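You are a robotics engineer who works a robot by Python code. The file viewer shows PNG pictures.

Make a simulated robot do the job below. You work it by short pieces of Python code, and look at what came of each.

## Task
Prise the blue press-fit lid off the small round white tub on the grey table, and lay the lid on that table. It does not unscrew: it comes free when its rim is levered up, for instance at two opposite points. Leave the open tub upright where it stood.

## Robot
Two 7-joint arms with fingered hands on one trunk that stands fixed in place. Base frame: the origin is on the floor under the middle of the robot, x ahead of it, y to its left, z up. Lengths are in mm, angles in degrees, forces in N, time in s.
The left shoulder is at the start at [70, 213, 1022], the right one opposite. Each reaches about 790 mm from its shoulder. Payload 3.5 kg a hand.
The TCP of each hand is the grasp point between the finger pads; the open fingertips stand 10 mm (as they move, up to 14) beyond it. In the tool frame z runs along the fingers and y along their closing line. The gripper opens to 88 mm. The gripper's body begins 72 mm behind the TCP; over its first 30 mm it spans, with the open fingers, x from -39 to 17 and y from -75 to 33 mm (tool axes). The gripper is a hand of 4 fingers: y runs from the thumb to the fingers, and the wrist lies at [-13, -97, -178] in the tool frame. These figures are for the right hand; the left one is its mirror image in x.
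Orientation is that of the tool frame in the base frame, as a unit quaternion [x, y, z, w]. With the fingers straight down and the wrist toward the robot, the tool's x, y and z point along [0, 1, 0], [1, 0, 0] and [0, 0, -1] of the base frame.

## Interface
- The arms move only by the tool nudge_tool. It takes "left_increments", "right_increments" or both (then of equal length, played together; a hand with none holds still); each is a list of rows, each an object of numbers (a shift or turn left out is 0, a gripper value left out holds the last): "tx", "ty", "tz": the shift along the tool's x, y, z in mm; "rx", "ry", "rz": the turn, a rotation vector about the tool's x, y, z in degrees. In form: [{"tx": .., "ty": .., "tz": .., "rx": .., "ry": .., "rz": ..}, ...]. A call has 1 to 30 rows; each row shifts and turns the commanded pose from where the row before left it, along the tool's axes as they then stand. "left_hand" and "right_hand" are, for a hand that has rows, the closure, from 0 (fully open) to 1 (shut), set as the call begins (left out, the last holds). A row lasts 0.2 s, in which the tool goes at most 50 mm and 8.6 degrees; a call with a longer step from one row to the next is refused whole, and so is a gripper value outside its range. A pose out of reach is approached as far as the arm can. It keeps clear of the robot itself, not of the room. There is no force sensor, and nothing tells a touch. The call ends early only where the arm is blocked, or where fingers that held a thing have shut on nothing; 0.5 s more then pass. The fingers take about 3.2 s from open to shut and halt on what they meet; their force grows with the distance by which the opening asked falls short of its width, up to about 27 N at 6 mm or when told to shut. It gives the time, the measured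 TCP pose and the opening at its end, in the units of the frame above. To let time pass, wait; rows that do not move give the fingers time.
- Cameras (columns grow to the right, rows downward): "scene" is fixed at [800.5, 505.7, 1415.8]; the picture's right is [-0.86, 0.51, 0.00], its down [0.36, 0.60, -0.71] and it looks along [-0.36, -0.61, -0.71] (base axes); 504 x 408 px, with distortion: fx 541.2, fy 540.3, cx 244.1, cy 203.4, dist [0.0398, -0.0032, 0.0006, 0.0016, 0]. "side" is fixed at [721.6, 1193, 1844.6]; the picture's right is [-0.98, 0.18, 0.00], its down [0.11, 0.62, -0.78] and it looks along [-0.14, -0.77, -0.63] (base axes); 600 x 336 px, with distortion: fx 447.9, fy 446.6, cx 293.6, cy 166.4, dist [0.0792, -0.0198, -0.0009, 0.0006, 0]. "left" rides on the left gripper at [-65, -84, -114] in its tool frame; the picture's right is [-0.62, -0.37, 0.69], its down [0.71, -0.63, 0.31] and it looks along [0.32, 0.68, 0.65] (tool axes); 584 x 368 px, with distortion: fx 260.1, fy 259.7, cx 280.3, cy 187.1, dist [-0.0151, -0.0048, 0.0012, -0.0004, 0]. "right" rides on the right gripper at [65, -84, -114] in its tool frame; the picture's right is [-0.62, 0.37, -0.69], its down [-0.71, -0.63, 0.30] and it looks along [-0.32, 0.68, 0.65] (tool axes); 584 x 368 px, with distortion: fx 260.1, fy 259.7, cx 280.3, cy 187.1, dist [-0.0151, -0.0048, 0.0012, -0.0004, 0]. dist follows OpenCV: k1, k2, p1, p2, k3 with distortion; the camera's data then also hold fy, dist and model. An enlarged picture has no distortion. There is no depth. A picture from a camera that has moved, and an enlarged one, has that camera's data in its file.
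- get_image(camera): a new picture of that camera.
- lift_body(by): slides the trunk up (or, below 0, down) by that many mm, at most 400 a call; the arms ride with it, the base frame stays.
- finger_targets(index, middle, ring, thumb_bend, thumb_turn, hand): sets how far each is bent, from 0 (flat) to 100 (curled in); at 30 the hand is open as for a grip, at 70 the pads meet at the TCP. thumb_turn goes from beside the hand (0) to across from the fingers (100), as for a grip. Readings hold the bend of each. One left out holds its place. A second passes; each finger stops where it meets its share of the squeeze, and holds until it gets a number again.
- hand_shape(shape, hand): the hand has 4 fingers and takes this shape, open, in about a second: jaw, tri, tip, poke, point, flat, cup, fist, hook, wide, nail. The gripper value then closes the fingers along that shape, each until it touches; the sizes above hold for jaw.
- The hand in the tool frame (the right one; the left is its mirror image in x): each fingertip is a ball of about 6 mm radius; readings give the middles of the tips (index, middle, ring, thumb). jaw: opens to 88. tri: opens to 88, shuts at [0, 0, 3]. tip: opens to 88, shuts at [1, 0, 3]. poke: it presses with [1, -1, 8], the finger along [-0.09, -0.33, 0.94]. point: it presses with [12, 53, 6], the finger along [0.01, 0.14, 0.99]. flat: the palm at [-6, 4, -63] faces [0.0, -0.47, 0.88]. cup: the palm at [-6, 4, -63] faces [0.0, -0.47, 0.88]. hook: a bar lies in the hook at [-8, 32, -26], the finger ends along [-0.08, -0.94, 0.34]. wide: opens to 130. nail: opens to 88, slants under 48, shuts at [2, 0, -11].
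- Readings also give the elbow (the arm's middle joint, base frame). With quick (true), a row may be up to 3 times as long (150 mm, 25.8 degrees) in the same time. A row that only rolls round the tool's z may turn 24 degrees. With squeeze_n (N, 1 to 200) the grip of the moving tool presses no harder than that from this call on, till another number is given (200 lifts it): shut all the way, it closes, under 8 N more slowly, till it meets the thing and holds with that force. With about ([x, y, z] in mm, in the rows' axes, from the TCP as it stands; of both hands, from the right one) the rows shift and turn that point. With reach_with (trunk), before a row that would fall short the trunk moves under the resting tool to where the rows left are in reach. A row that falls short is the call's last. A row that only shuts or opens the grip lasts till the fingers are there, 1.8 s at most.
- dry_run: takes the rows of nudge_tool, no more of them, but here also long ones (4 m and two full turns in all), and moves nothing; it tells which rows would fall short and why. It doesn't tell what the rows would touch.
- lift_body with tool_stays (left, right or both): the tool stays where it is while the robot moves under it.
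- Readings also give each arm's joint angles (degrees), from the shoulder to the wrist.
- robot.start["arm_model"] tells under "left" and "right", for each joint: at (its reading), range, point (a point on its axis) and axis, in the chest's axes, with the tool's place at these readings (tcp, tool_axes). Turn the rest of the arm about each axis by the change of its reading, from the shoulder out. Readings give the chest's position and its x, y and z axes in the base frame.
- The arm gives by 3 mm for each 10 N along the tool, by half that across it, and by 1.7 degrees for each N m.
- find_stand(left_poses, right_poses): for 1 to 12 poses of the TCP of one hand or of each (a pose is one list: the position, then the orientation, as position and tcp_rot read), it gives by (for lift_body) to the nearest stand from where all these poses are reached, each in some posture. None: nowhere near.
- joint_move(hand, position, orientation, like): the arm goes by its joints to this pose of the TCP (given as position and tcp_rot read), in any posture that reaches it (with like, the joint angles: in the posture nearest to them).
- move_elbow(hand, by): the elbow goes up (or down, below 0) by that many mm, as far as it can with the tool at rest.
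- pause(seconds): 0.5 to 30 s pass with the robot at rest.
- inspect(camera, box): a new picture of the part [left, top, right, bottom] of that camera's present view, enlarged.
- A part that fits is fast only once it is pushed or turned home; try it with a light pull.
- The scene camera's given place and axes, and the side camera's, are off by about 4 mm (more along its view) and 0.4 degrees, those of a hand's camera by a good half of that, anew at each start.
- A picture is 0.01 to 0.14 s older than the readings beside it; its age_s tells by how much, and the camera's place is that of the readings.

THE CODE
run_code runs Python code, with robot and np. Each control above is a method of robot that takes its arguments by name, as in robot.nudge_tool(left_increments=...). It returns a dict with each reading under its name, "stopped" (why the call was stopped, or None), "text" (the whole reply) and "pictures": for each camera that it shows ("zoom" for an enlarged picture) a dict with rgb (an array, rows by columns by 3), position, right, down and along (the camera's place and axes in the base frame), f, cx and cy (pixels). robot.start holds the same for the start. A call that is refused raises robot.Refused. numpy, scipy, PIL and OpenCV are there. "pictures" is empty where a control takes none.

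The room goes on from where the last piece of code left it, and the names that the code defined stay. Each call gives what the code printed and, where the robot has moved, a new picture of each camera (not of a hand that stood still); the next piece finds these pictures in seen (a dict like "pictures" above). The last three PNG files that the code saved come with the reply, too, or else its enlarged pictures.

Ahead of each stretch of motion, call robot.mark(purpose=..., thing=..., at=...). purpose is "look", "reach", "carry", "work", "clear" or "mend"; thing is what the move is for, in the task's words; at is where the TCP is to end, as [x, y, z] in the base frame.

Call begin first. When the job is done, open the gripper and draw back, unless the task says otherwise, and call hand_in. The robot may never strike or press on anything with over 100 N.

Request:
begin()

```text
The code runs in /workdir/runs/start0.
t: 0.0
left_position: [478.2, 294.3, 915.7]
left_tcp_rot: [0.707, 0.707, -0.001, -0.001]
left_gripper_width: 87.8
left_shape: jaw
left_bend: [30.0, 30.0, 30.0, 30.0, 97.0]
left_fingertips: [[-4.7, 48.9, 2.0], [9.1, 49.1, 3.8], [23.1, 49.4, 0.0], [-0.5, -50.1, 0.6]]
left_joint angles: [167.4, 15.2, -10.2, 123.1, 1.9, -5.5, -18.3]
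left_elbow: [156.8, 294.7, 1293.9]
right_position: [556.1, -166.1, 1022.2]
right_tcp_rot: [0.707, 0.707, -0.001, -0.001]
right_gripper_width: 87.7
right_shape: jaw
right_bend: [30.0, 30.0, 30.0, 30.0, 97.0]
right_fingertips: [[4.9, 48.5, 2.2], [-9.2, 50.2, 2.4], [-23.1, 50.0, -0.4], [-0.6, -49.6, 0.3]]
right_joint angles: [162.2, 6.9, 16.8, 98.2, 19.8, -27.1, -5.0]
right_elbow: [186.8, -238.8, 1295.6]
trunk travel left (down, up): [-585.0, 255.0]
chest position: [2.4, 1.6, 1021.5]
chest axes: [[1.0, 0.0002, -0.0026], [-0.0002, 1.0, -0.0005], [0.0026, 0.0005, 1.0]]
at 0 s; pictures: scene, right, left, side
```

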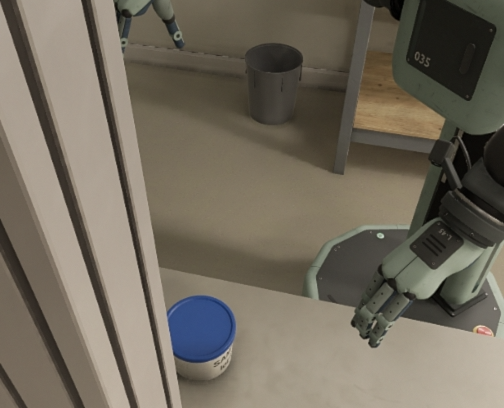

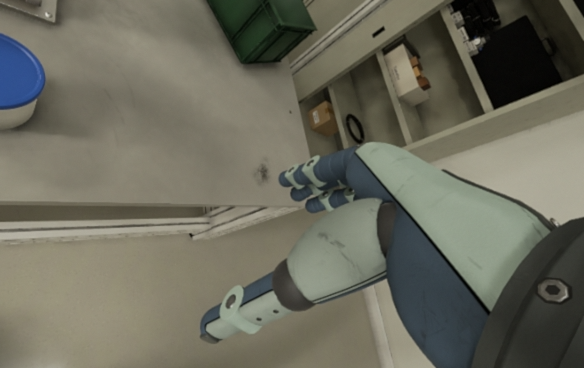

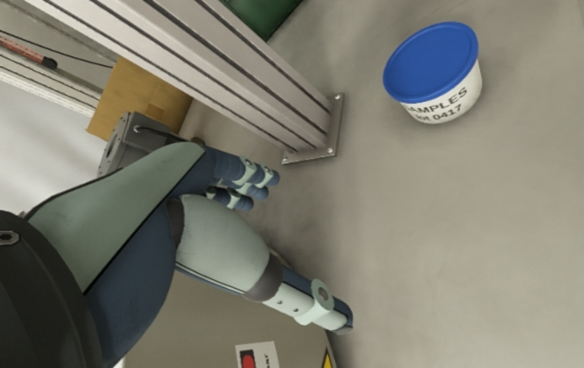

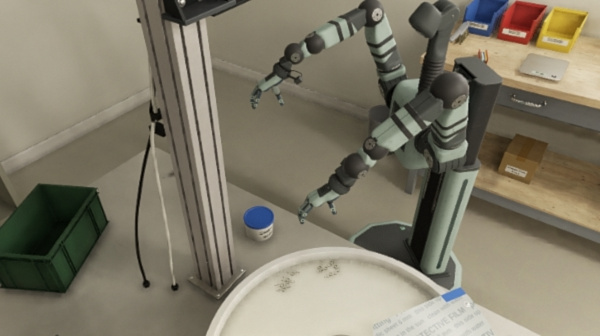

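```python
print(robot.start.keys())
for k,p in robot.start['pictures'].items():
    print(k,{a:(b if a!='rgb' else b.shape) for a,b in p.items()})
print(robot.start['arm_model'])
z1=robot.inspect(camera='scene',box=[150,280,270,400])
z2=robot.inspect(camera='left',box=[365,5,505,140])
z3=robot.inspect(camera='side',box=[225,190,295,255])
for z in (z1,z2,z3):
    print({a:(b if a!='rgb' else b.shape) for a,b in z['pictures']['zoom'].items()})
```

```text
dict_keys(['stopped', 'text', 't', 'left_position', 'left_tcp_rot', 'left_gripper_width', 'left_shape', 'left_bend', 'left_fingertips', 'left_joint angles', 'left_elbow', 'right_position', 'right_tcp_rot', 'right_gripper_width', 'right_shape', 'right_bend', 'right_fingertips', 'right_joint angles', 'right_elbow', 'trunk travel left (down, up)', 'chest position', 'chest axes', 'pictures', 'arm_model'])
scene {'position': array([ 800.5,  505.7, 1415.8]), 'right': array([-0.8573,  0.5149,  0.    ]), 'down': array([ 0.3634,  0.605 , -0.7084]), 'along': array([-0.3648, -0.6073, -0.7058]), 'f': 541.2, 'cx': 244.1, 'cy': 203.4, 'fy': 540.3, 'dist': array([ 0.0398, -0.0032,  0.0006,  0.0016,  0.    ]), 'model': 'radial', 'age_s': 0.072, 'rgb': (408, 504, 3)}
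right {'position': array([ 472.1, -100.5, 1136. ]), 'right': array([ 0.3695, -0.6208,  0.6915]), 'down': array([-0.6306, -0.7141, -0.3041]), 'along': array([ 0.6826, -0.3236, -0.6553]), 'f': 260.1, 'cx': 280.3, 'cy': 187.1, 'fy': 259.7, 'dist': array([-0.0151, -0.0048,  0.0012, -0.0004,  0.    ]), 'model': 'radial', 'age_s': 0.043, 'rgb': (368, 584, 3)}
left {'position': array([ 396.2,  229.3, 1029.6]), 'right': array([-0.3682, -0.6198, -0.693 ]), 'down': array([-0.6312,  0.7139, -0.3032]), 'along': array([ 0.6827,  0.3258, -0.6541]), 'f': 260.1, 'cx': 280.3, 'cy': 187.1, 'fy': 259.7, 'dist': array([-0.0151, -0.0048,  0.0012, -0.0004,  0.    ]), 'model': 'radial', 'age_s': 0.038, 'rgb': (368, 584, 3)}
side {'position': array([ 721.6, 1193. , 1844.6]), 'right': array([-0.9833,  0.182 ,  0.    ]), 'down': array([ 0.1144,  0.6178, -0.778 ]), 'along': array([-0.1416, -0.765 , -0.6283]), 'f': 447.9, 'cx': 293.6, 'cy': 166.4, 'fy': 446.6, 'dist': array([ 0.0792, -0.0198, -0.0009,  0.0006,  0.    ]), 'model': 'radial', 'age_s': 0.099, 'rgb': (336, 600, 3)}
{'left': {'at': [167.42, 15.22, -10.16, 123.15, 1.9, -5.51, -18.3], 'range': [[-66.0, 170.0], [-23.0, 147.0], [-147.0, 147.0], [2.0, 144.0], [-84.0, 84.0], [-115.0, 115.0], [-172.0, 172.0]], 'point': [[67.3, 144.9, 0.4], [67.3, 212.4, 0.4], [85.7, 235.6, 83.9], [156.1, 294.7, 271.1], [327.5, 303.5, 128.0], [376.3, 305.8, 74.7], [409.6, 305.8, 30.9]], 'axis': [[0.0, -1.0, -0.0005], [-0.9765, -0.0001, 0.2153], [-0.2078, -0.2621, -0.9424], [-0.2278, 0.9499, -0.2139], [0.6941, 0.3125, 0.6485], [0.2504, -0.9494, 0.1896], [-0.6052, -0.0006, 0.7961]], 'slides': [False, False, False, False, False, False, False], 'tcp': [474.0, 293.3, -102.8], 'tool_axes': [[-0.0004, 1.0, 0.0005], [1.0, 0.0004, 0.0042], [0.0042, 0.0005, -1.0]]}, 'right':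 {'at': [162.2, 6.88, 16.79, 98.22, 19.83, -27.13, -4.99], 'range': [[-66.0, 170.0], [-23.0, 147.0], [-147.0, 147.0], [2.0, 144.0], [-84.0, 84.0], [-115.0, 115.0], [-172.0, 172.0]], 'point': [[67.3, -145.9, 0.3], [67.3, -213.4, 0.2], [94.0, -224.0, 84.0], [182.8, -240.5, 272.0], [388.1, -176.1, 211.6], [453.2, -178.9, 180.3], [486.5, -178.8, 136.5]], 'axis': [[0.0, -1.0, -0.0005], [0.9529, 0.0001, -0.3032], [0.301, -0.1202, 0.946], [-0.2406, 0.9504, 0.1973], [-0.4298, 0.0779, -0.8996], [-0.0689, -0.9962, -0.0534], [0.6052, 0.0008, -0.7961]], 'slides': [False, False, False, False, False, False, False], 'tcp': [550.8, -166.1, 2.9], 'tool_axes': [[-0.0004, 1.0, 0.0007], [1.0, 0.0004, 0.0043], [0.0043, 0.0007, -1.0]]}}
{'position': array([ 800.5,  505.7, 1415.8]), 'right': array([-0.8573,  0.5149,  0.    ]), 'down': array([ 0.3634,  0.605 , -0.7084]), 'along': array([-0.3648, -0.6073, -0.7058]), 'f': 1853.6, 'cx': 368.7, 'cy': -262.5, 'age_s': 0.072, 'rgb': (408, 504, 3)}
{'position': array([ 396.2,  229.3, 1029.6]), 'right': array([-0.3682, -0.6198, -0.693 ]), 'down': array([-0.6312,  0.7139, -0.3032]), 'along': array([ 0.6827,  0.3258, -0.6541]), 'f': 685.6, 'cx': -125.8, 'cy': 497.0, 'age_s': 0.038, 'rgb': (372, 584, 3)}
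{'position': array([ 721.6, 1193. , 1844.6]), 'right': array([-0.9833,  0.182 ,  0.    ]), 'down': array([ 0.1144,  0.6178, -0.778 ]), 'along': array([-0.1416, -0.765 , -0.6283]), 'f': 2288.4, 'cx': 471.3, 'cy': -120.9, 'age_s': 0.099, 'rgb': (332, 600, 3)}
at 0 s; pictures: 002_zoom.png, 003_zoom.png, 004_zoom.png
```

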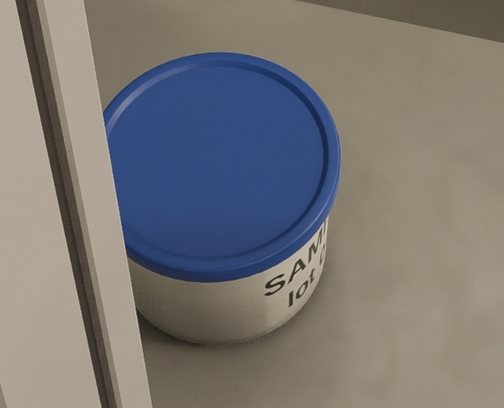

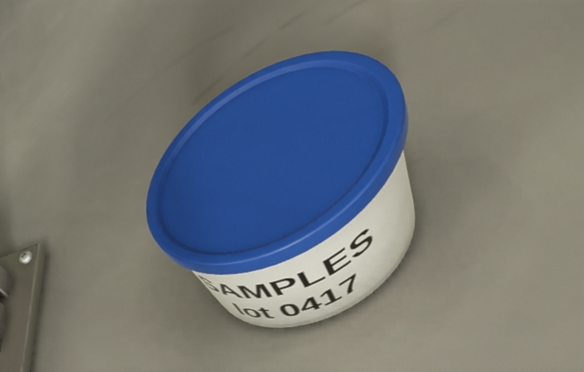

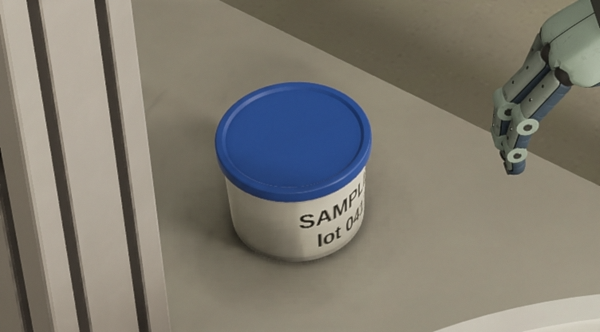

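```python
import cv2
from PIL import Image
from scipy.optimize import least_squares
from scipy.spatial.transform import Rotation as Rot
def proj(p,X):
    X=np.atleast_2d(X).astype(float)-p['position']
    x=X@p['right'];y=X@p['down'];z=X@p['along']
    x=x/z;y=y/z
    if 'dist' in p:
        k1,k2,p1,p2,k3=p['dist'];r2=x*x+y*y
        s=1+k1*r2+k2*r2*r2+k3*r2**3
        x,y=x*s+2*p1*x*y+p2*(r2+2*x*x),y*s+p1*(r2+2*y*y)+2*p2*x*y
    return np.c_[p['f']*x+p['cx'],p.get('fy',p['f'])*y+p['cy']]
def ray(p,u,v):
    K=np.array([[p['f'],0,p['cx']],[0,p.get('fy',p['f']),p['cy']],[0,0,1]])
    q=cv2.undistortPoints(np.array([[[u,v]]],float),K,np.array(p.get('dist',np.zeros(5)),float))[0,0]
    d=q[0]*p['right']+q[1]*p['down']+p['along']
    return d/np.linalg.norm(d)
def onz(p,u,v,z):
    d=ray(p,u,v);return p['position']+d*(z-p['position'][2])/d[2]
def tri(obs):
    A=np.zeros((3,3));b=np.zeros(3)
    for p,u,v in obs:
        d=ray(p,u,v);M=np.eye(3)-np.outer(d,d);A+=M;b+=M@p['position']
    X=np.linalg.solve(A,b)
    return X,[np.linalg.norm(np.cross(X-p['position'],ray(p,u,v))) for p,u,v in obs]
P0=robot.start['pictures']
z4=robot.inspect(camera='right',box=[0,15,130,145])
Z=[z['pictures']['zoom'] for z in (z1,z2,z3,z4)]
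print(tri([(Z[0],217,160),(Z[1],275,156),(Z[2],293,135)]))
def bluemask(p):
    a=p['rgb'].astype(float)
    m=((a[...,2]-a[...,0])>20).astype(np.uint8)
    n,l,s,c=cv2.connectedComponentsWithStats(m)
    i=1+np.argmax(s[1:,4]);return (l==i).astype(np.uint8)
conts=[]
for i,p in enumerate(Z):
    m=bluemask(p);c=max(cv2.findContours(m,cv2.RETR_EXTERNAL,cv2.CHAIN_APPROX_NONE)[0],key=len)[:,0,:].astype(float)
    if i==0: c=c[c[:,0]>104+(c[:,1]-130)*(22/130)+4]
    if i==3: c=c[c[:,0]>c[:,0].min()+4]
    conts.append(c[::3]);print(c.min(0),c.max(0))
th=np.linspace(0,2*np.pi,180,endpoint=False)
def circ(x,y,z,r): return np.c_[x+r*np.cos(th),y+r*np.sin(th),np.full_like(th,z)]
def sil(p,pts,c,off=(0,0)):
    h=cv2.convexHull((proj(p,pts)+off).astype(np.float32))
    return np.array([cv2.pointPolygonTest(h,(float(a),float(b)),True) for a,b in c])-0.5
def res(q):
    x,y,zt,h,r=q[:5]
    pts=np.r_[circ(x,y,zt,r-1),circ(x,y,zt-1,r),circ(x,y,zt-h,r)]
    o=[]
    for i,(p,c) in enumerate(zip(Z,conts)):
        off=q[5+2*i:7+2*i]
        o.append(sil(p,pts,c,off)*0.3)
        d=np.linalg.norm(p['position']-[x,y,zt])
        sg=p['f']*np.hypot(3/d,0.005)*(0.6 if i in(1,3) else 1)
        o.append(off/sg)
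    return np.concatenate(o)
X,_=tri([(Z[0],217,160),(Z[1],275,156),(Z[2],293,135)])
s=least_squares(res,np.r_[X,8,47,np.ones(8)*.1],diff_step=None,x_scale=1,jac=lambda q:np.array([(res(q+e*0.05)-res(q-e*0.05))/0.1 for e in np.eye(len(q))]).T)
print(s.x.round(1),s.cost)
fit=s.x
```

```text
(array([639.05867646, 108.9142917 , 748.93242899]), [np.float64(3.4491429250042107), np.float64(1.3933268082899706), np.float64(3.737190578039696)])
[105.  52.] [340. 281.]
[146.  50.] [407. 274.]
[215.  82.] [371. 201.]
[ 5. 29.] [223. 269.]
[635.9 117.2 757.    8.9  51.9 -11.7  -1.5   2.4  -5.4 -10.1  -3.4  -2.9
   3.7] 11.223602812162977
at 0 s; pictures: 005_zoom.png
```

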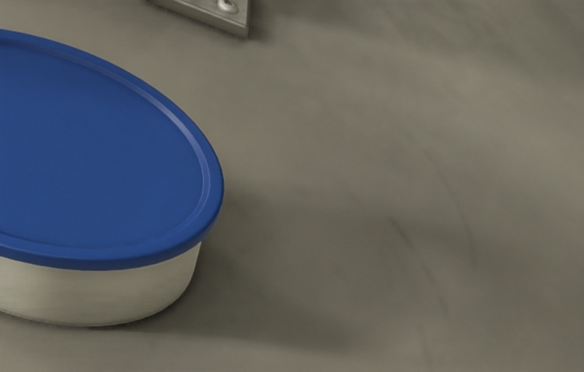

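```python
x,y,zt,h,r=fit[:5]
pts_side={0:[(329,222),(326,260),(315,295),(290,322),(260,338),(220,345),(180,339),(150,324)],
1:[(404,155),(410,185),(415,215),(409,248),(390,277),(360,303),(320,321),(280,328),(250,324),(228,312),(210,292),(195,274)],
2:[(226,185),(229,205),(233,225),(245,244),(270,257),(297,262),(330,256),(355,238),(364,215),(365,190),(366,170)],
3:[(201,246),(196,270),(185,293),(160,313),(125,324),(90,327),(45,323),(10,312)]}
def res2(q):
    zb,rb,rt=q
    pts=np.r_[circ(x,y,zt-h,rt),circ(x,y,zb+3,rb),circ(x,y,zb,rb-3)]
    return np.concatenate([sil(Z[i],pts,np.array(c,float),fit[5+2*i:7+2*i])+.5 for i,c in pts_side.items()])
s2=least_squares(res2,[690,46,49],jac=lambda q:np.array([(res2(q+e*0.05)-res2(q-e*0.05))/0.1 for e in np.eye(len(q))]).T)
print(s2.x,s2.fun.round(1))
zb,rb,rt=s2.x
ims=[]
for i,p in enumerate(Z):
    im=cv2.resize(p['rgb'],None,fx=2,fy=2,interpolation=cv2.INTER_CUBIC)
    for C in (circ(x,y,zt,r-1),circ(x,y,zt-h,r),circ(x,y,zb+3,rb)):
        for u,v in (proj(p,C)+fit[5+2*i:7+2*i]+.5)*2: cv2.circle(im,(int(u),int(v)),1,(255,0,0),-1)
    c=np.zeros((816,1200,3),np.uint8);c[:im.shape[0],:im.shape[1]]=im;ims.append(c[:,:900])
Image.fromarray(np.vstack([np.hstack(ims[:2]),np.hstack(ims[2:])])).save('fit.png')
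# top-down maps
xs=np.arange(1100,300,-1.);ys=np.arange(600,-400,-1.)
G=np.stack([np.repeat(xs,len(ys)),np.tile(ys,len(xs)),np.full(len(xs)*len(ys),zb)],1)
ims=[]
for k in ('scene','side','left','right'):
    p=P0[k];uv=proj(p,G);Xc=G-p['position'];bad=(Xc@p['along'])<0.5*np.linalg.norm(Xc,axis=1);uv[bad]=-10
    uv=uv.reshape(len(xs),len(ys),2).astype(np.float32)
    im=cv2.remap(p['rgb'],uv[...,0],uv[...,1],cv2.INTER_LINEAR)
    for a in range(0,800,100): cv2.line(im,(0,a),(1000,a),(255,255,0),1);cv2.putText(im,str(1100-a),(0,a+12),0,.5,(255,255,0))
    for a in range(0,1000,100): cv2.line(im,(a,0),(a,800),(255,255,0),1);cv2.putText(im,str(600-a),(a,795),0,.5,(255,255,0))
    ims.append(im)
Image.fromarray(np.vstack([np.hstack(ims[:2]),np.hstack(ims[2:])])).save('map.png')
```

```text
[679.80252511  45.75312268  48.09533129] [-0.7 -0.1 -2.2 -1.6 -0.7  0.3  0.  -1.4  0.5  1.2  2.3  1.2  0.5 -0.1
  0.9  0.8  0.5  0.1 -0.1  0.4 -0.2 -0.1  0.6  0.7  1.5  0.  -1.2 -1.2
  0.6  0.3 -0.4 -0.9 -1.2 -0.5 -0.8 -0.4 -0.2 -0.2  2. ]
at 0 s; pictures: fit.png, map.png
```

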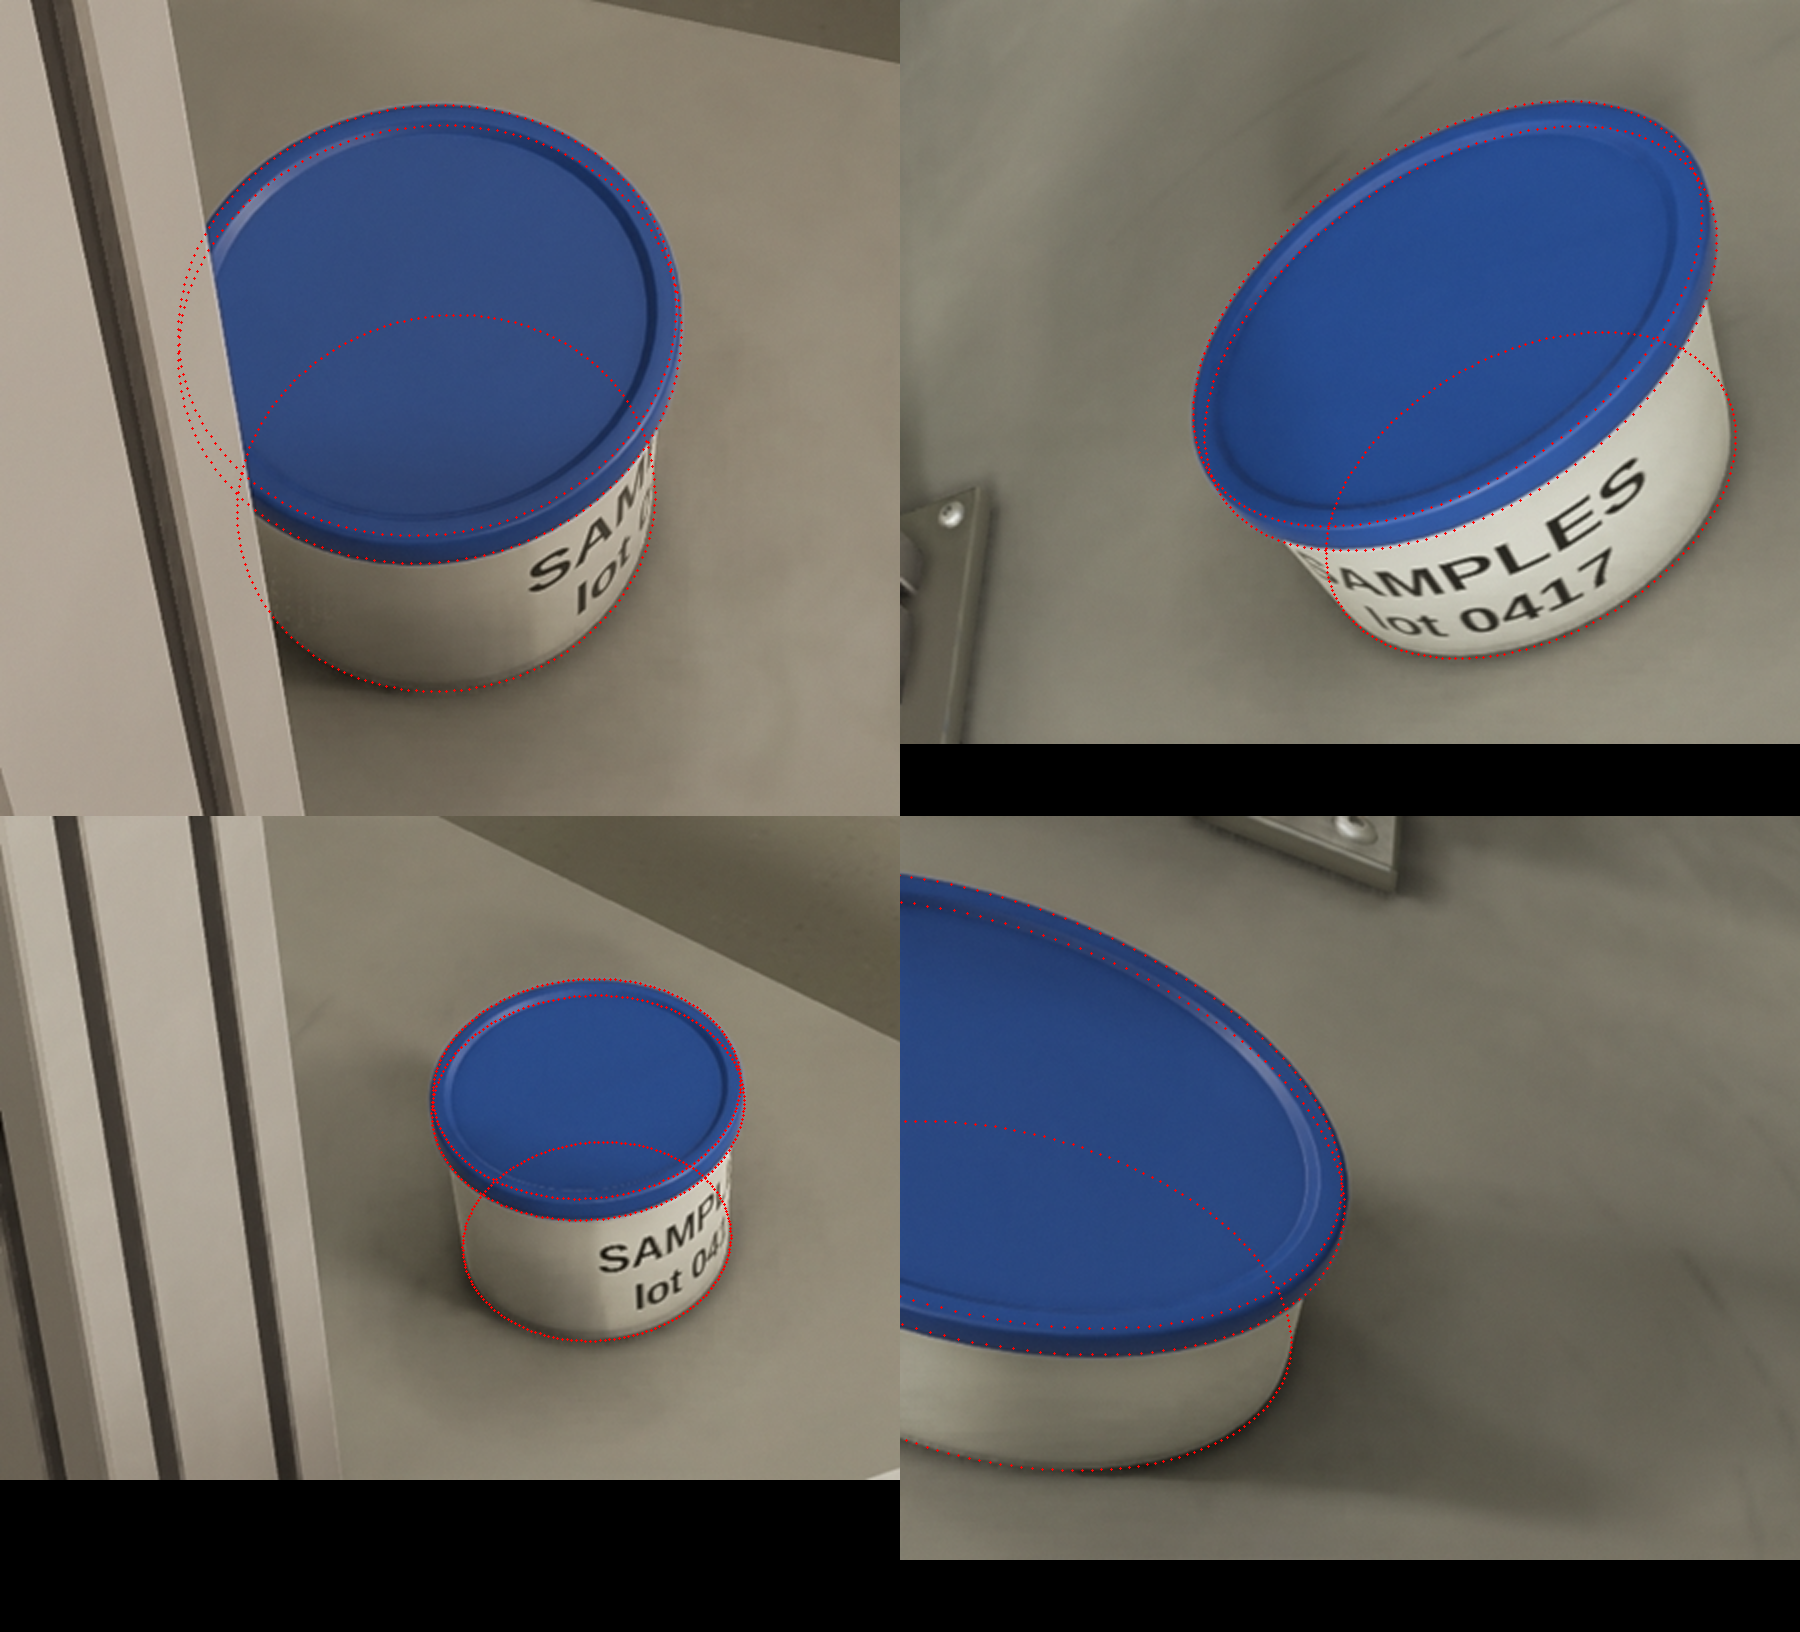

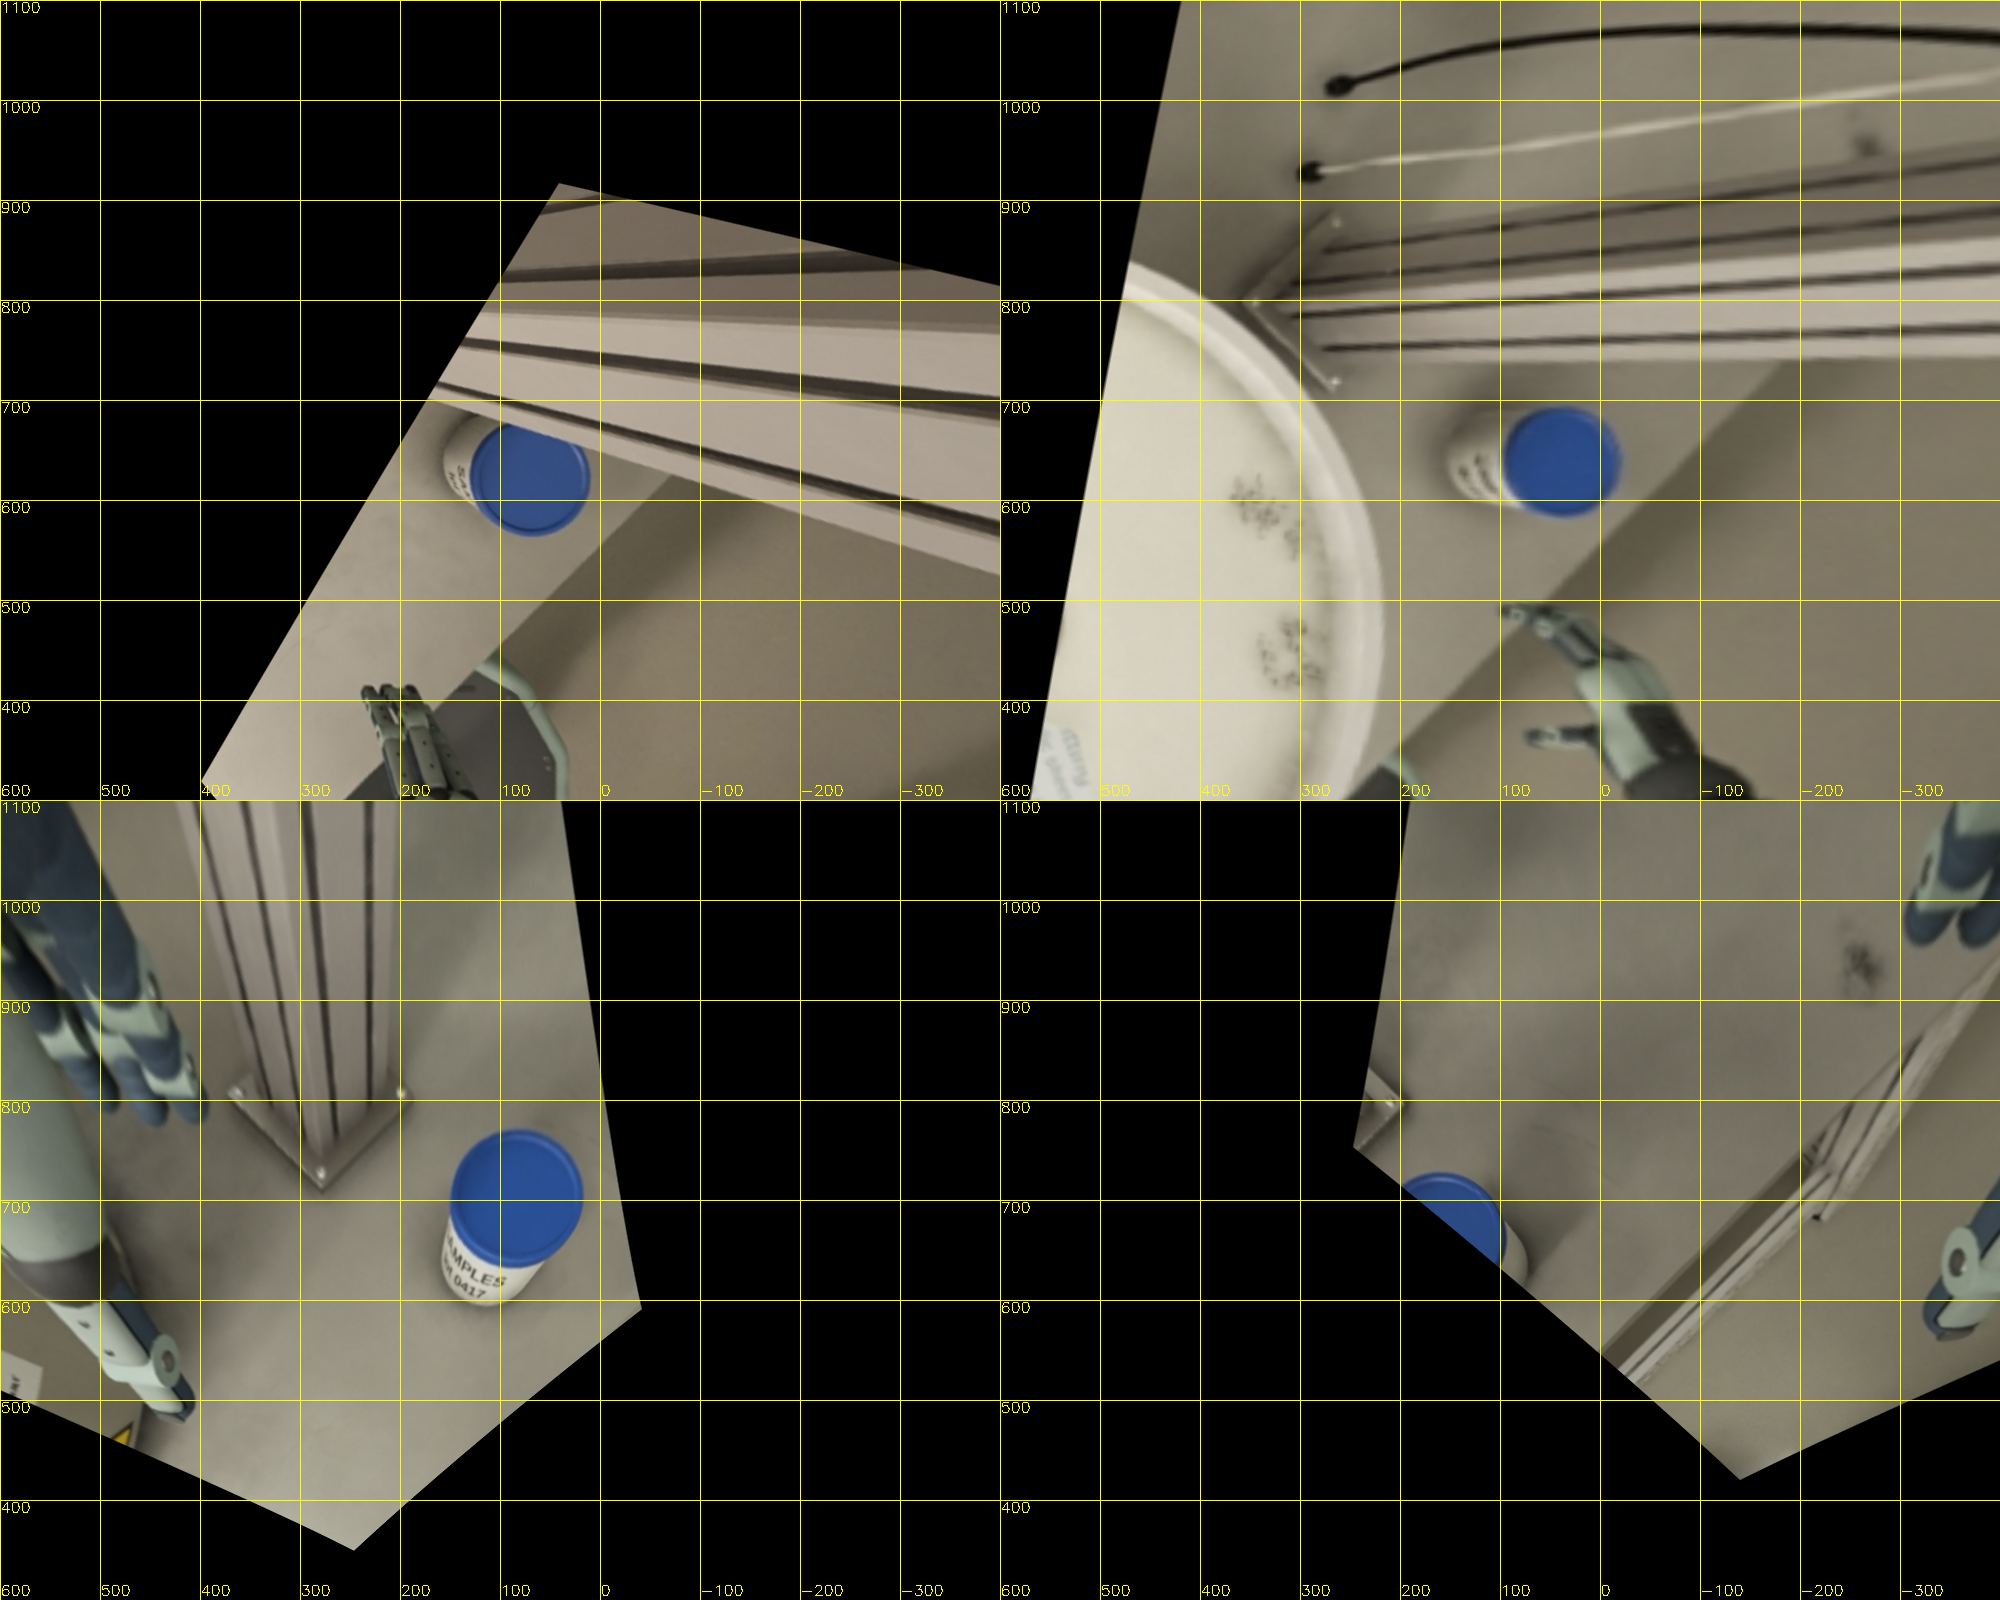

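```python
a=robot.inspect(camera='side',box=[280,160,380,235])['pictures']['zoom']
b=robot.inspect(camera='side',box=[235,45,325,118])['pictures']['zoom']
c=robot.inspect(camera='scene',box=[330,200,490,360])['pictures']['zoom']
d=robot.inspect(camera='scene',box=[105,0,200,65])['pictures']['zoom']
e=robot.inspect(camera='right',box=[180,130,420,350])['pictures']['zoom']
f=robot.inspect(camera='left',box=[150,125,380,345])['pictures']['zoom']
def sheet(L,n,name,s=1.5):
    ims=[]
    for p in L:
        im=p['rgb'] if isinstance(p,dict) else p
        im=cv2.resize(im,None,fx=s,fy=s,interpolation=cv2.INTER_CUBIC)
        cc=np.zeros((int(410*s),int(602*s),3),np.uint8);cc[:im.shape[0],:im.shape[1]]=im;ims.append(cc)
    while len(ims)%n: ims.append(ims[0]*0)
    Image.fromarray(np.vstack([np.hstack(ims[i:i+n]) for i in range(0,len(ims),n)])).save(name)
HZ=[a,b,c,d,e,f]
sheet(HZ,2,'hands.png')
```

```text
at 0 s; pictures: hands.png
```

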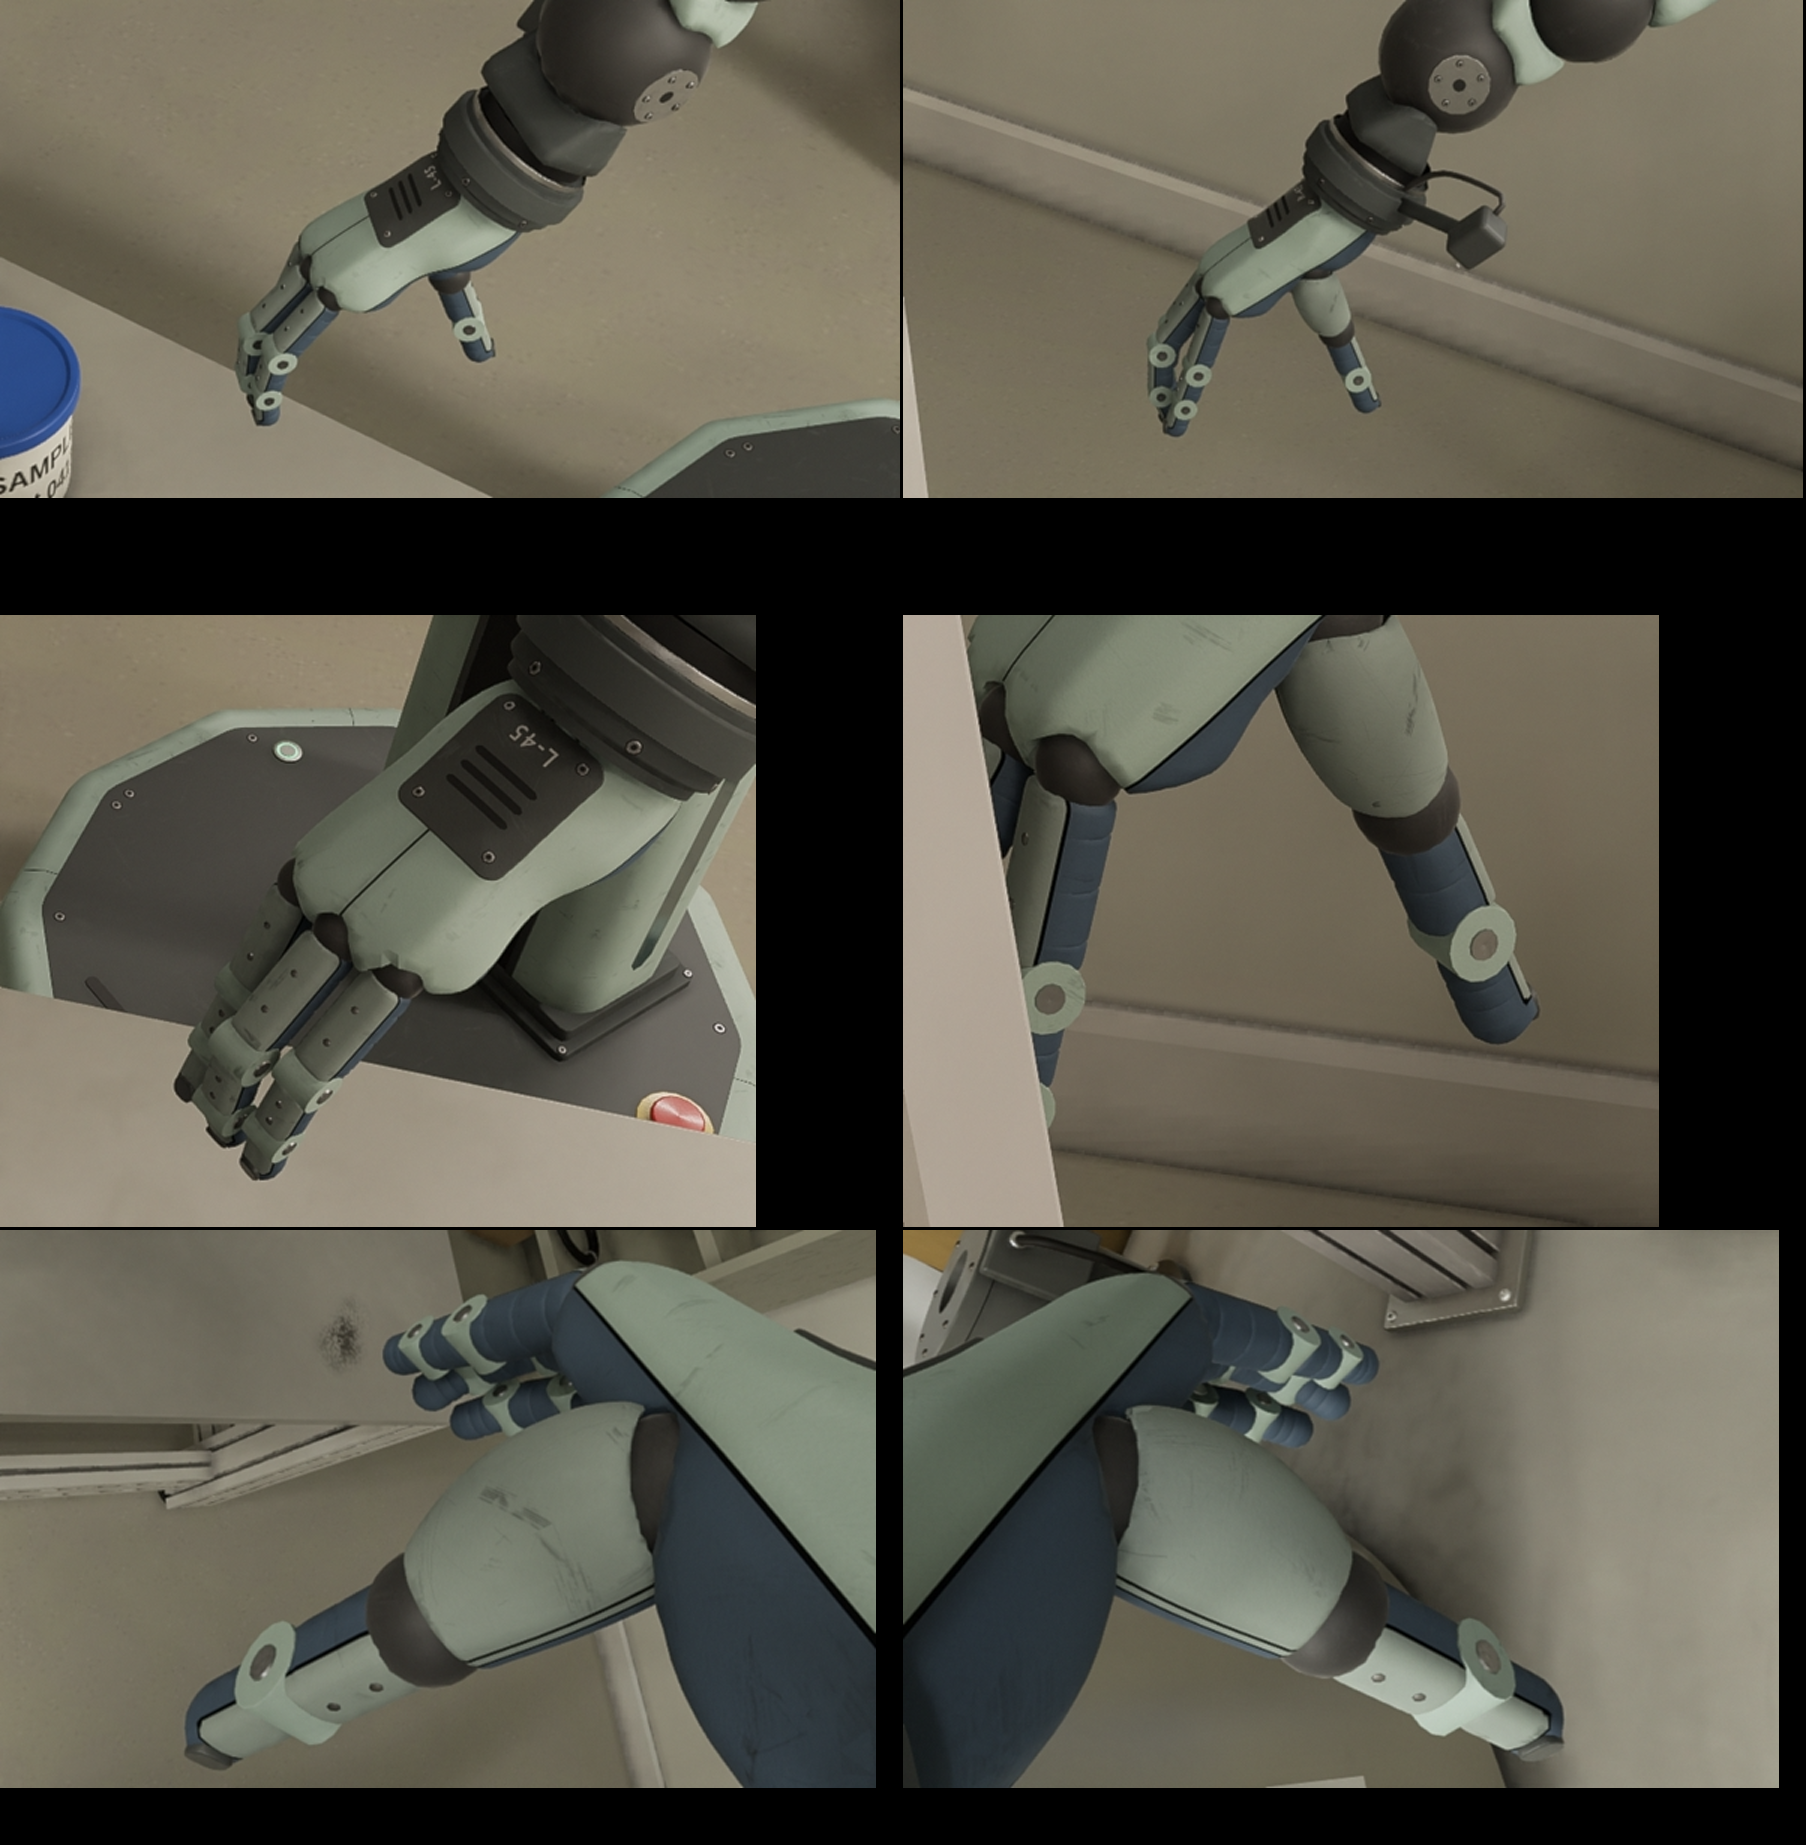

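```python
S=robot.start
def pose(r,h): return np.array(r[h+'_position'],float),Rot.from_quat(r[h+'_tcp_rot']).as_matrix()
pR,RR=pose(S,'right');pL,RL=pose(S,'left')
def sh(i,u,v): return (HZ[i],(u-903*(i%2))/1.5,(v-615*(i//2))/1.5)
for n,o in {'iPIP':[sh(1,1198,376),sh(3,1049,998),sh(4,463,1314)],'iDIP':[sh(1,1185,410),sh(4,414,1334)],'iMCP':[sh(1,1216,306),sh(3,1078,775)],
 'tIP':[sh(1,1358,380),sh(3,1484,943),sh(4,262,1660)],'tMCP':[sh(1,1336,331),sh(3,1406,803),sh(4,435,1615)],'tTip':[sh(1,1366,401),sh(3,1497,1008),sh(4,225,1725)],'iTip':[sh(1,1177,425),sh(4,403,1354)]}.items():
    X,e_=tri(o);print(n,(RR.T@(X-pR)).round(1),np.round(e_,1))
def onx(o,xx,p0=pR,R0=RR):
    p,u,v=o;d=R0.T@ray(p,u,v);c=R0.T@(p['position']-p0);return c+d*(xx-c[0])/d[0]
for n,o,xx in [('iTip',sh(1,1177,425),5),('iDIP',sh(1,1185,410),13),('iPIP',sh(1,1198,376),15),('iMCP',sh(1,1216,306),12),('tTip',sh(1,1366,401),0),('tIP',sh(1,1358,380),7),('tMCP',sh(1,1336,331),0),('tbase',sh(1,1312,275),0),('cam',sh(1,1477,237),65),('flange',sh(1,1355,175),-13),('ball',sh(1,1447,65),-13),
 ('s tTip',sh(3,1497,1008),0),('s tIP',sh(3,1484,943),7),('s tMCP',sh(3,1406,803),0),('s tbase',sh(3,1330,640),0),('s iMCP',sh(3,1078,775),12),('s iPIP',sh(3,1049,998),15)]:
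    print(n,onx(o,xx).round(1))
def side_R(head,pitch,roll=0):
    h=np.radians(head);t=np.radians(pitch)
    z=np.array([np.cos(h)*np.cos(t),np.sin(h)*np.cos(t),-np.sin(t)]);yv=np.array([np.sin(h),-np.cos(h),0]);xv=np.cross(yv,z)
    return np.c_[xv,yv,z]@Rot.from_euler('z',roll,degrees=True).as_matrix()
def row(p0,R0,p1,R1):
    t=R0.T@(p1-p0);w=Rot.from_matrix(R0.T@R1).as_rotvec(degrees=True)
    return dict(zip(('tx','ty','tz','rx','ry','rz'),[float(v) for v in np.r_[t,w]]))
C=np.array([636,117.])
for hd in (60,75,90,105):
  for pt in (10,25):
    R1=side_R(hd,pt);p1=np.r_[C,718]-15*R1[:,2]
    print(hd,pt,robot.dry_run(right_increments=[row(pR,RR,p1,R1)])['text'])
```

```text
iPIP [ 13.3  40.1 -29.5] [2.8 2.8 1.9]
iDIP [ 9.8 49.4 -6.1] [1.9 1.9]
iMCP [ 33.5  33.8 -78.7] [0.3 0.3]
tIP [  7.4 -43.7 -14.1] [4.5 2.4 4. ]
tMCP [  0.1 -33.3 -40.4] [3.7 2.8 1.7]
tTip [ -2.8 -49.6   4.9] [4.9 2.2 4.3]
iTip [ 4.  53.5  5.6] [1.7 1.7]
iTip [ 5.  54.5  3.1]
iDIP [ 13.   50.5 -10. ]
iPIP [ 15.   43.1 -30.2]
iMCP [ 12.   31.8 -67. ]
tTip [  0.  -44.2   3. ]
tIP [  7.  -39.2 -14.1]
tMCP [  0.  -29.6 -39.7]
tbase [  0.  -18.3 -72.7]
cam [  65.   -89.6 -120.7]
flange [ -13.   -43.2 -118.7]
ball [ -13.   -89.6 -172.9]
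s tTip [  0.  -49.2   1.1]
s tIP [  7.  -44.8 -16.2]
s tMCP [  0.  -35.6 -42.1]
s tbase [  0.  -25.  -73.8]
s iMCP [ 12.   26.6 -67.7]
s iPIP [ 15.   38.9 -32.6]
60 10 every row is in reach
right fingertips at the last pose, as now bent (base frame): [[672.0, 83.0, 726.0], [672.0, 81.0, 712.0], [670.0, 76.0, 698.0], [586.0, 131.0, 721.0]]
60 25 every row is in reach
right fingertips at the last pose, as now bent (base frame): [[673.0, 85.0, 728.0], [672.0, 80.0, 715.0], [667.0, 72.0, 704.0], [586.0, 132.0, 724.0]]
75 10 every row is in reach
right fingertips at the last pose, as now bent (base frame): [[680.0, 93.0, 726.0], [681.0, 92.0, 712.0], [679.0, 86.0, 698.0], [584.0, 117.0, 721.0]]
75 25 every row is in reach
right fingertips at the last pose, as now bent (base frame): [[681.0, 96.0, 729.0], [680.0, 91.0, 715.0], [678.0, 82.0, 704.0], [584.0, 118.0, 724.0]]
90 10 every row is in reach
right fingertips at the last pose, as now bent (base frame): [[685.0, 106.0, 726.0], [686.0, 104.0, 712.0], [686.0, 99.0, 698.0], [586.0, 104.0, 721.0]]
90 25 every row is in reach
right fingertips at the last pose, as now bent (base frame): [[685.0, 108.0, 729.0], [686.0, 103.0, 715.0], [686.0, 94.0, 704.0], [586.0, 105.0, 724.0]]
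105 10 right hand would fall short: row 1 (row 1: the arm is stretched; short by 16.0 mm and 3.0 degrees; the last pose is in reach with the trunk moved by -50.0 mm; with reach_with the robot looks for a place from which the rows are in reach)
right fingertips at the last pose, as now bent (base frame): [[686.0, 119.0, 726.0], [688.0, 118.0, 712.0], [689.0, 112.0, 698.0], [591.0, 91.0, 721.0]]
105 25 every row is in reach
right fingertips at the last pose, as now bent (base frame): [[686.0, 121.0, 729.0], [688.0, 116.0, 715.0], [690.0, 108.0, 704.0], [591.0, 92.0, 724.0]]
at 0 s; pictures: scene, side
```

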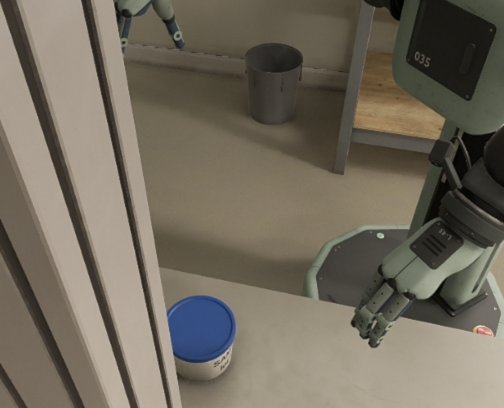

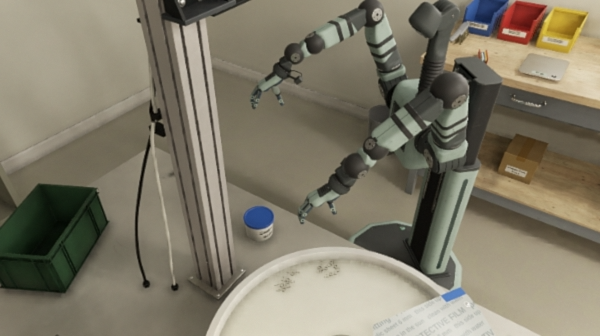

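```python
cmd={'right':(pR.copy(),RR.copy()),'left':(pL.copy(),RL.copy())}
def plan(h,p1,R1,via=None,v=35,w=7,n=None,start=None):
    p0,R0=start or cmd[h];p1=np.array(p1,float)
    ctrl=[p0]+[np.array(q,float) for q in (via or [])]+[p1]
    def bez(t):
        q=list(ctrl)
        while len(q)>1:q=[a*(1-t)+b*t for a,b in zip(q,q[1:])]
        return q[0]
    rv=Rot.from_matrix(R0.T@R1).as_rotvec()
    for N in ([n] if n else range(1,31)):
        u=np.linspace(0,1,N+1);t=0.5*u+0.5*(3*u*u-2*u**3)
        ps=[(bez(k),R0@Rot.from_rotvec(rv*k).as_matrix()) for k in t]
        rows=[row(*a,*b) for a,b in zip(ps,ps[1:])]
        if max(np.linalg.norm([r['tx'],r['ty'],r['tz']]) for r in rows)<=v and max(np.linalg.norm([r['rx'],r['ry'],r['rz']]) for r in rows)<=w:break
    return rows
def show(r,hs=('left','right')):
    print('t',r['t'],'stopped',r['stopped'])
    for h in hs:
        p,R=pose(r,h)
        print(h,p,'err',(p-cmd[h][0]).round(1),Rot.from_matrix(R@cmd[h][1].T).as_rotvec(degrees=True).round(1),'w',r[h+'_gripper_width'],r[h+'_bend'],r[h+'_fingertips'],r[h+'_joint angles'],r[h+'_elbow'])
def go(h,p1,R1,via=None,v=35,w=7,n=None,**kw):
    rows=plan(h,p1,R1,via,v,w,n)
    r=robot.nudge_tool(**{h+'_increments':rows},**kw)
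    cmd[h]=(np.array(p1,float),R1.copy());show(r);return r
Rh=side_R(70,15);hd=np.array([np.cos(np.radians(70)),np.sin(np.radians(70)),0])
pre=np.r_[C,728]-75*hd
rows=plan('right',pre,Rh,via=[pre-70*hd+[0,0,50]])
d_=robot.dry_run(right_increments=rows);print(len(rows),d_['text'])
if 'every row' in d_['text']:
    robot.mark(purpose='reach',thing='white tub',at=list(np.r_[C,715]-8*hd))
    r=robot.hand_shape(shape='wide',hand='right')
    r=go('right',pre,Rh,via=[pre-70*hd+[0,0,50]]);print(r['text'])
```

```text
16 every row is in reach
right fingertips at the last pose, as now bent (base frame): [[657.0, 33.0, 732.0], [657.0, 30.0, 719.0], [655.0, 24.0, 706.0], [563.0, 65.0, 728.0]]
t 5.2 stopped None
left [477.9 294.5 915.9] err [-0.3  0.2  0.2] [-0.1 -0.1  0. ] w 87.8 [30.0, 30.0, 30.0, 30.0, 97.0] [[-4.7, 48.9, 2.0], [9.1, 49.1, 3.8], [23.1, 49.4, 0.0], [-0.5, -50.1, 0.6]] [167.6, 15.2, -10.2, 123.3, 1.9, -5.6, -18.3] [158.5, 297.8, 1291.1]
right [610.8  46.2 725.9] err [ 0.5 -0.3 -2.1] [-0.3 -0.3  0.3] w 129.2 [13.0, 15.0, 11.0, 0.0, 100.0] [[5.3, 71.5, -11.9], [-8.8, 70.7, -11.4], [-23.1, 71.7, -15.0], [0.0, -70.7, -13.1]] [86.6, 8.1, 28.8, 78.3, -39.5, 40.7, 10.3] [362.3, -241.2, 979.3]
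t: 5.2
left_position: [477.9, 294.5, 915.9]
left_tcp_rot: [0.707, 0.707, -0.001, 0.0]
left_gripper_width: 87.8
left_shape: jaw
left_bend: [30.0, 30.0, 30.0, 30.0, 97.0]
left_fingertips: [[-4.7, 48.9, 2.0], [9.1, 49.1, 3.8], [23.1, 49.4, 0.0], [-0.5, -50.1, 0.6]]
left_joint angles: [167.6, 15.2, -10.2, 123.3, 1.9, -5.6, -18.3]
left_elbow: [158.5, 297.8, 1291.1]
right_position: [610.8, 46.2, 725.9]
right_tcp_rot: [0.648, 0.459, 0.498, -0.347]
right_gripper_width: 129.2
right_shape: wide
right_bend: [13.0, 15.0, 11.0, 0.0, 100.0]
right_fingertips: [[5.3, 71.5, -11.9], [-8.8, 70.7, -11.4], [-23.1, 71.7, -15.0], [0.0, -70.7, -13.1]]
right_joint angles: [86.6, 8.1, 28.8, 78.3, -39.5, 40.7, 10.3]
right_elbow: [362.3, -241.2, 979.3]
right joints allow a turn about the tool's z of: [140.0, -50.0]
trunk travel left (down, up): [-585.0, 255.0]
chest position: [2.8, 1.8, 1021.5]
chest axes: [[1.0, 0.0, -0.0032], [0.0, 1.0, -0.0006], [0.0032, 0.0006, 1.0]]
at 5 s; pictures: scene, right, side
```

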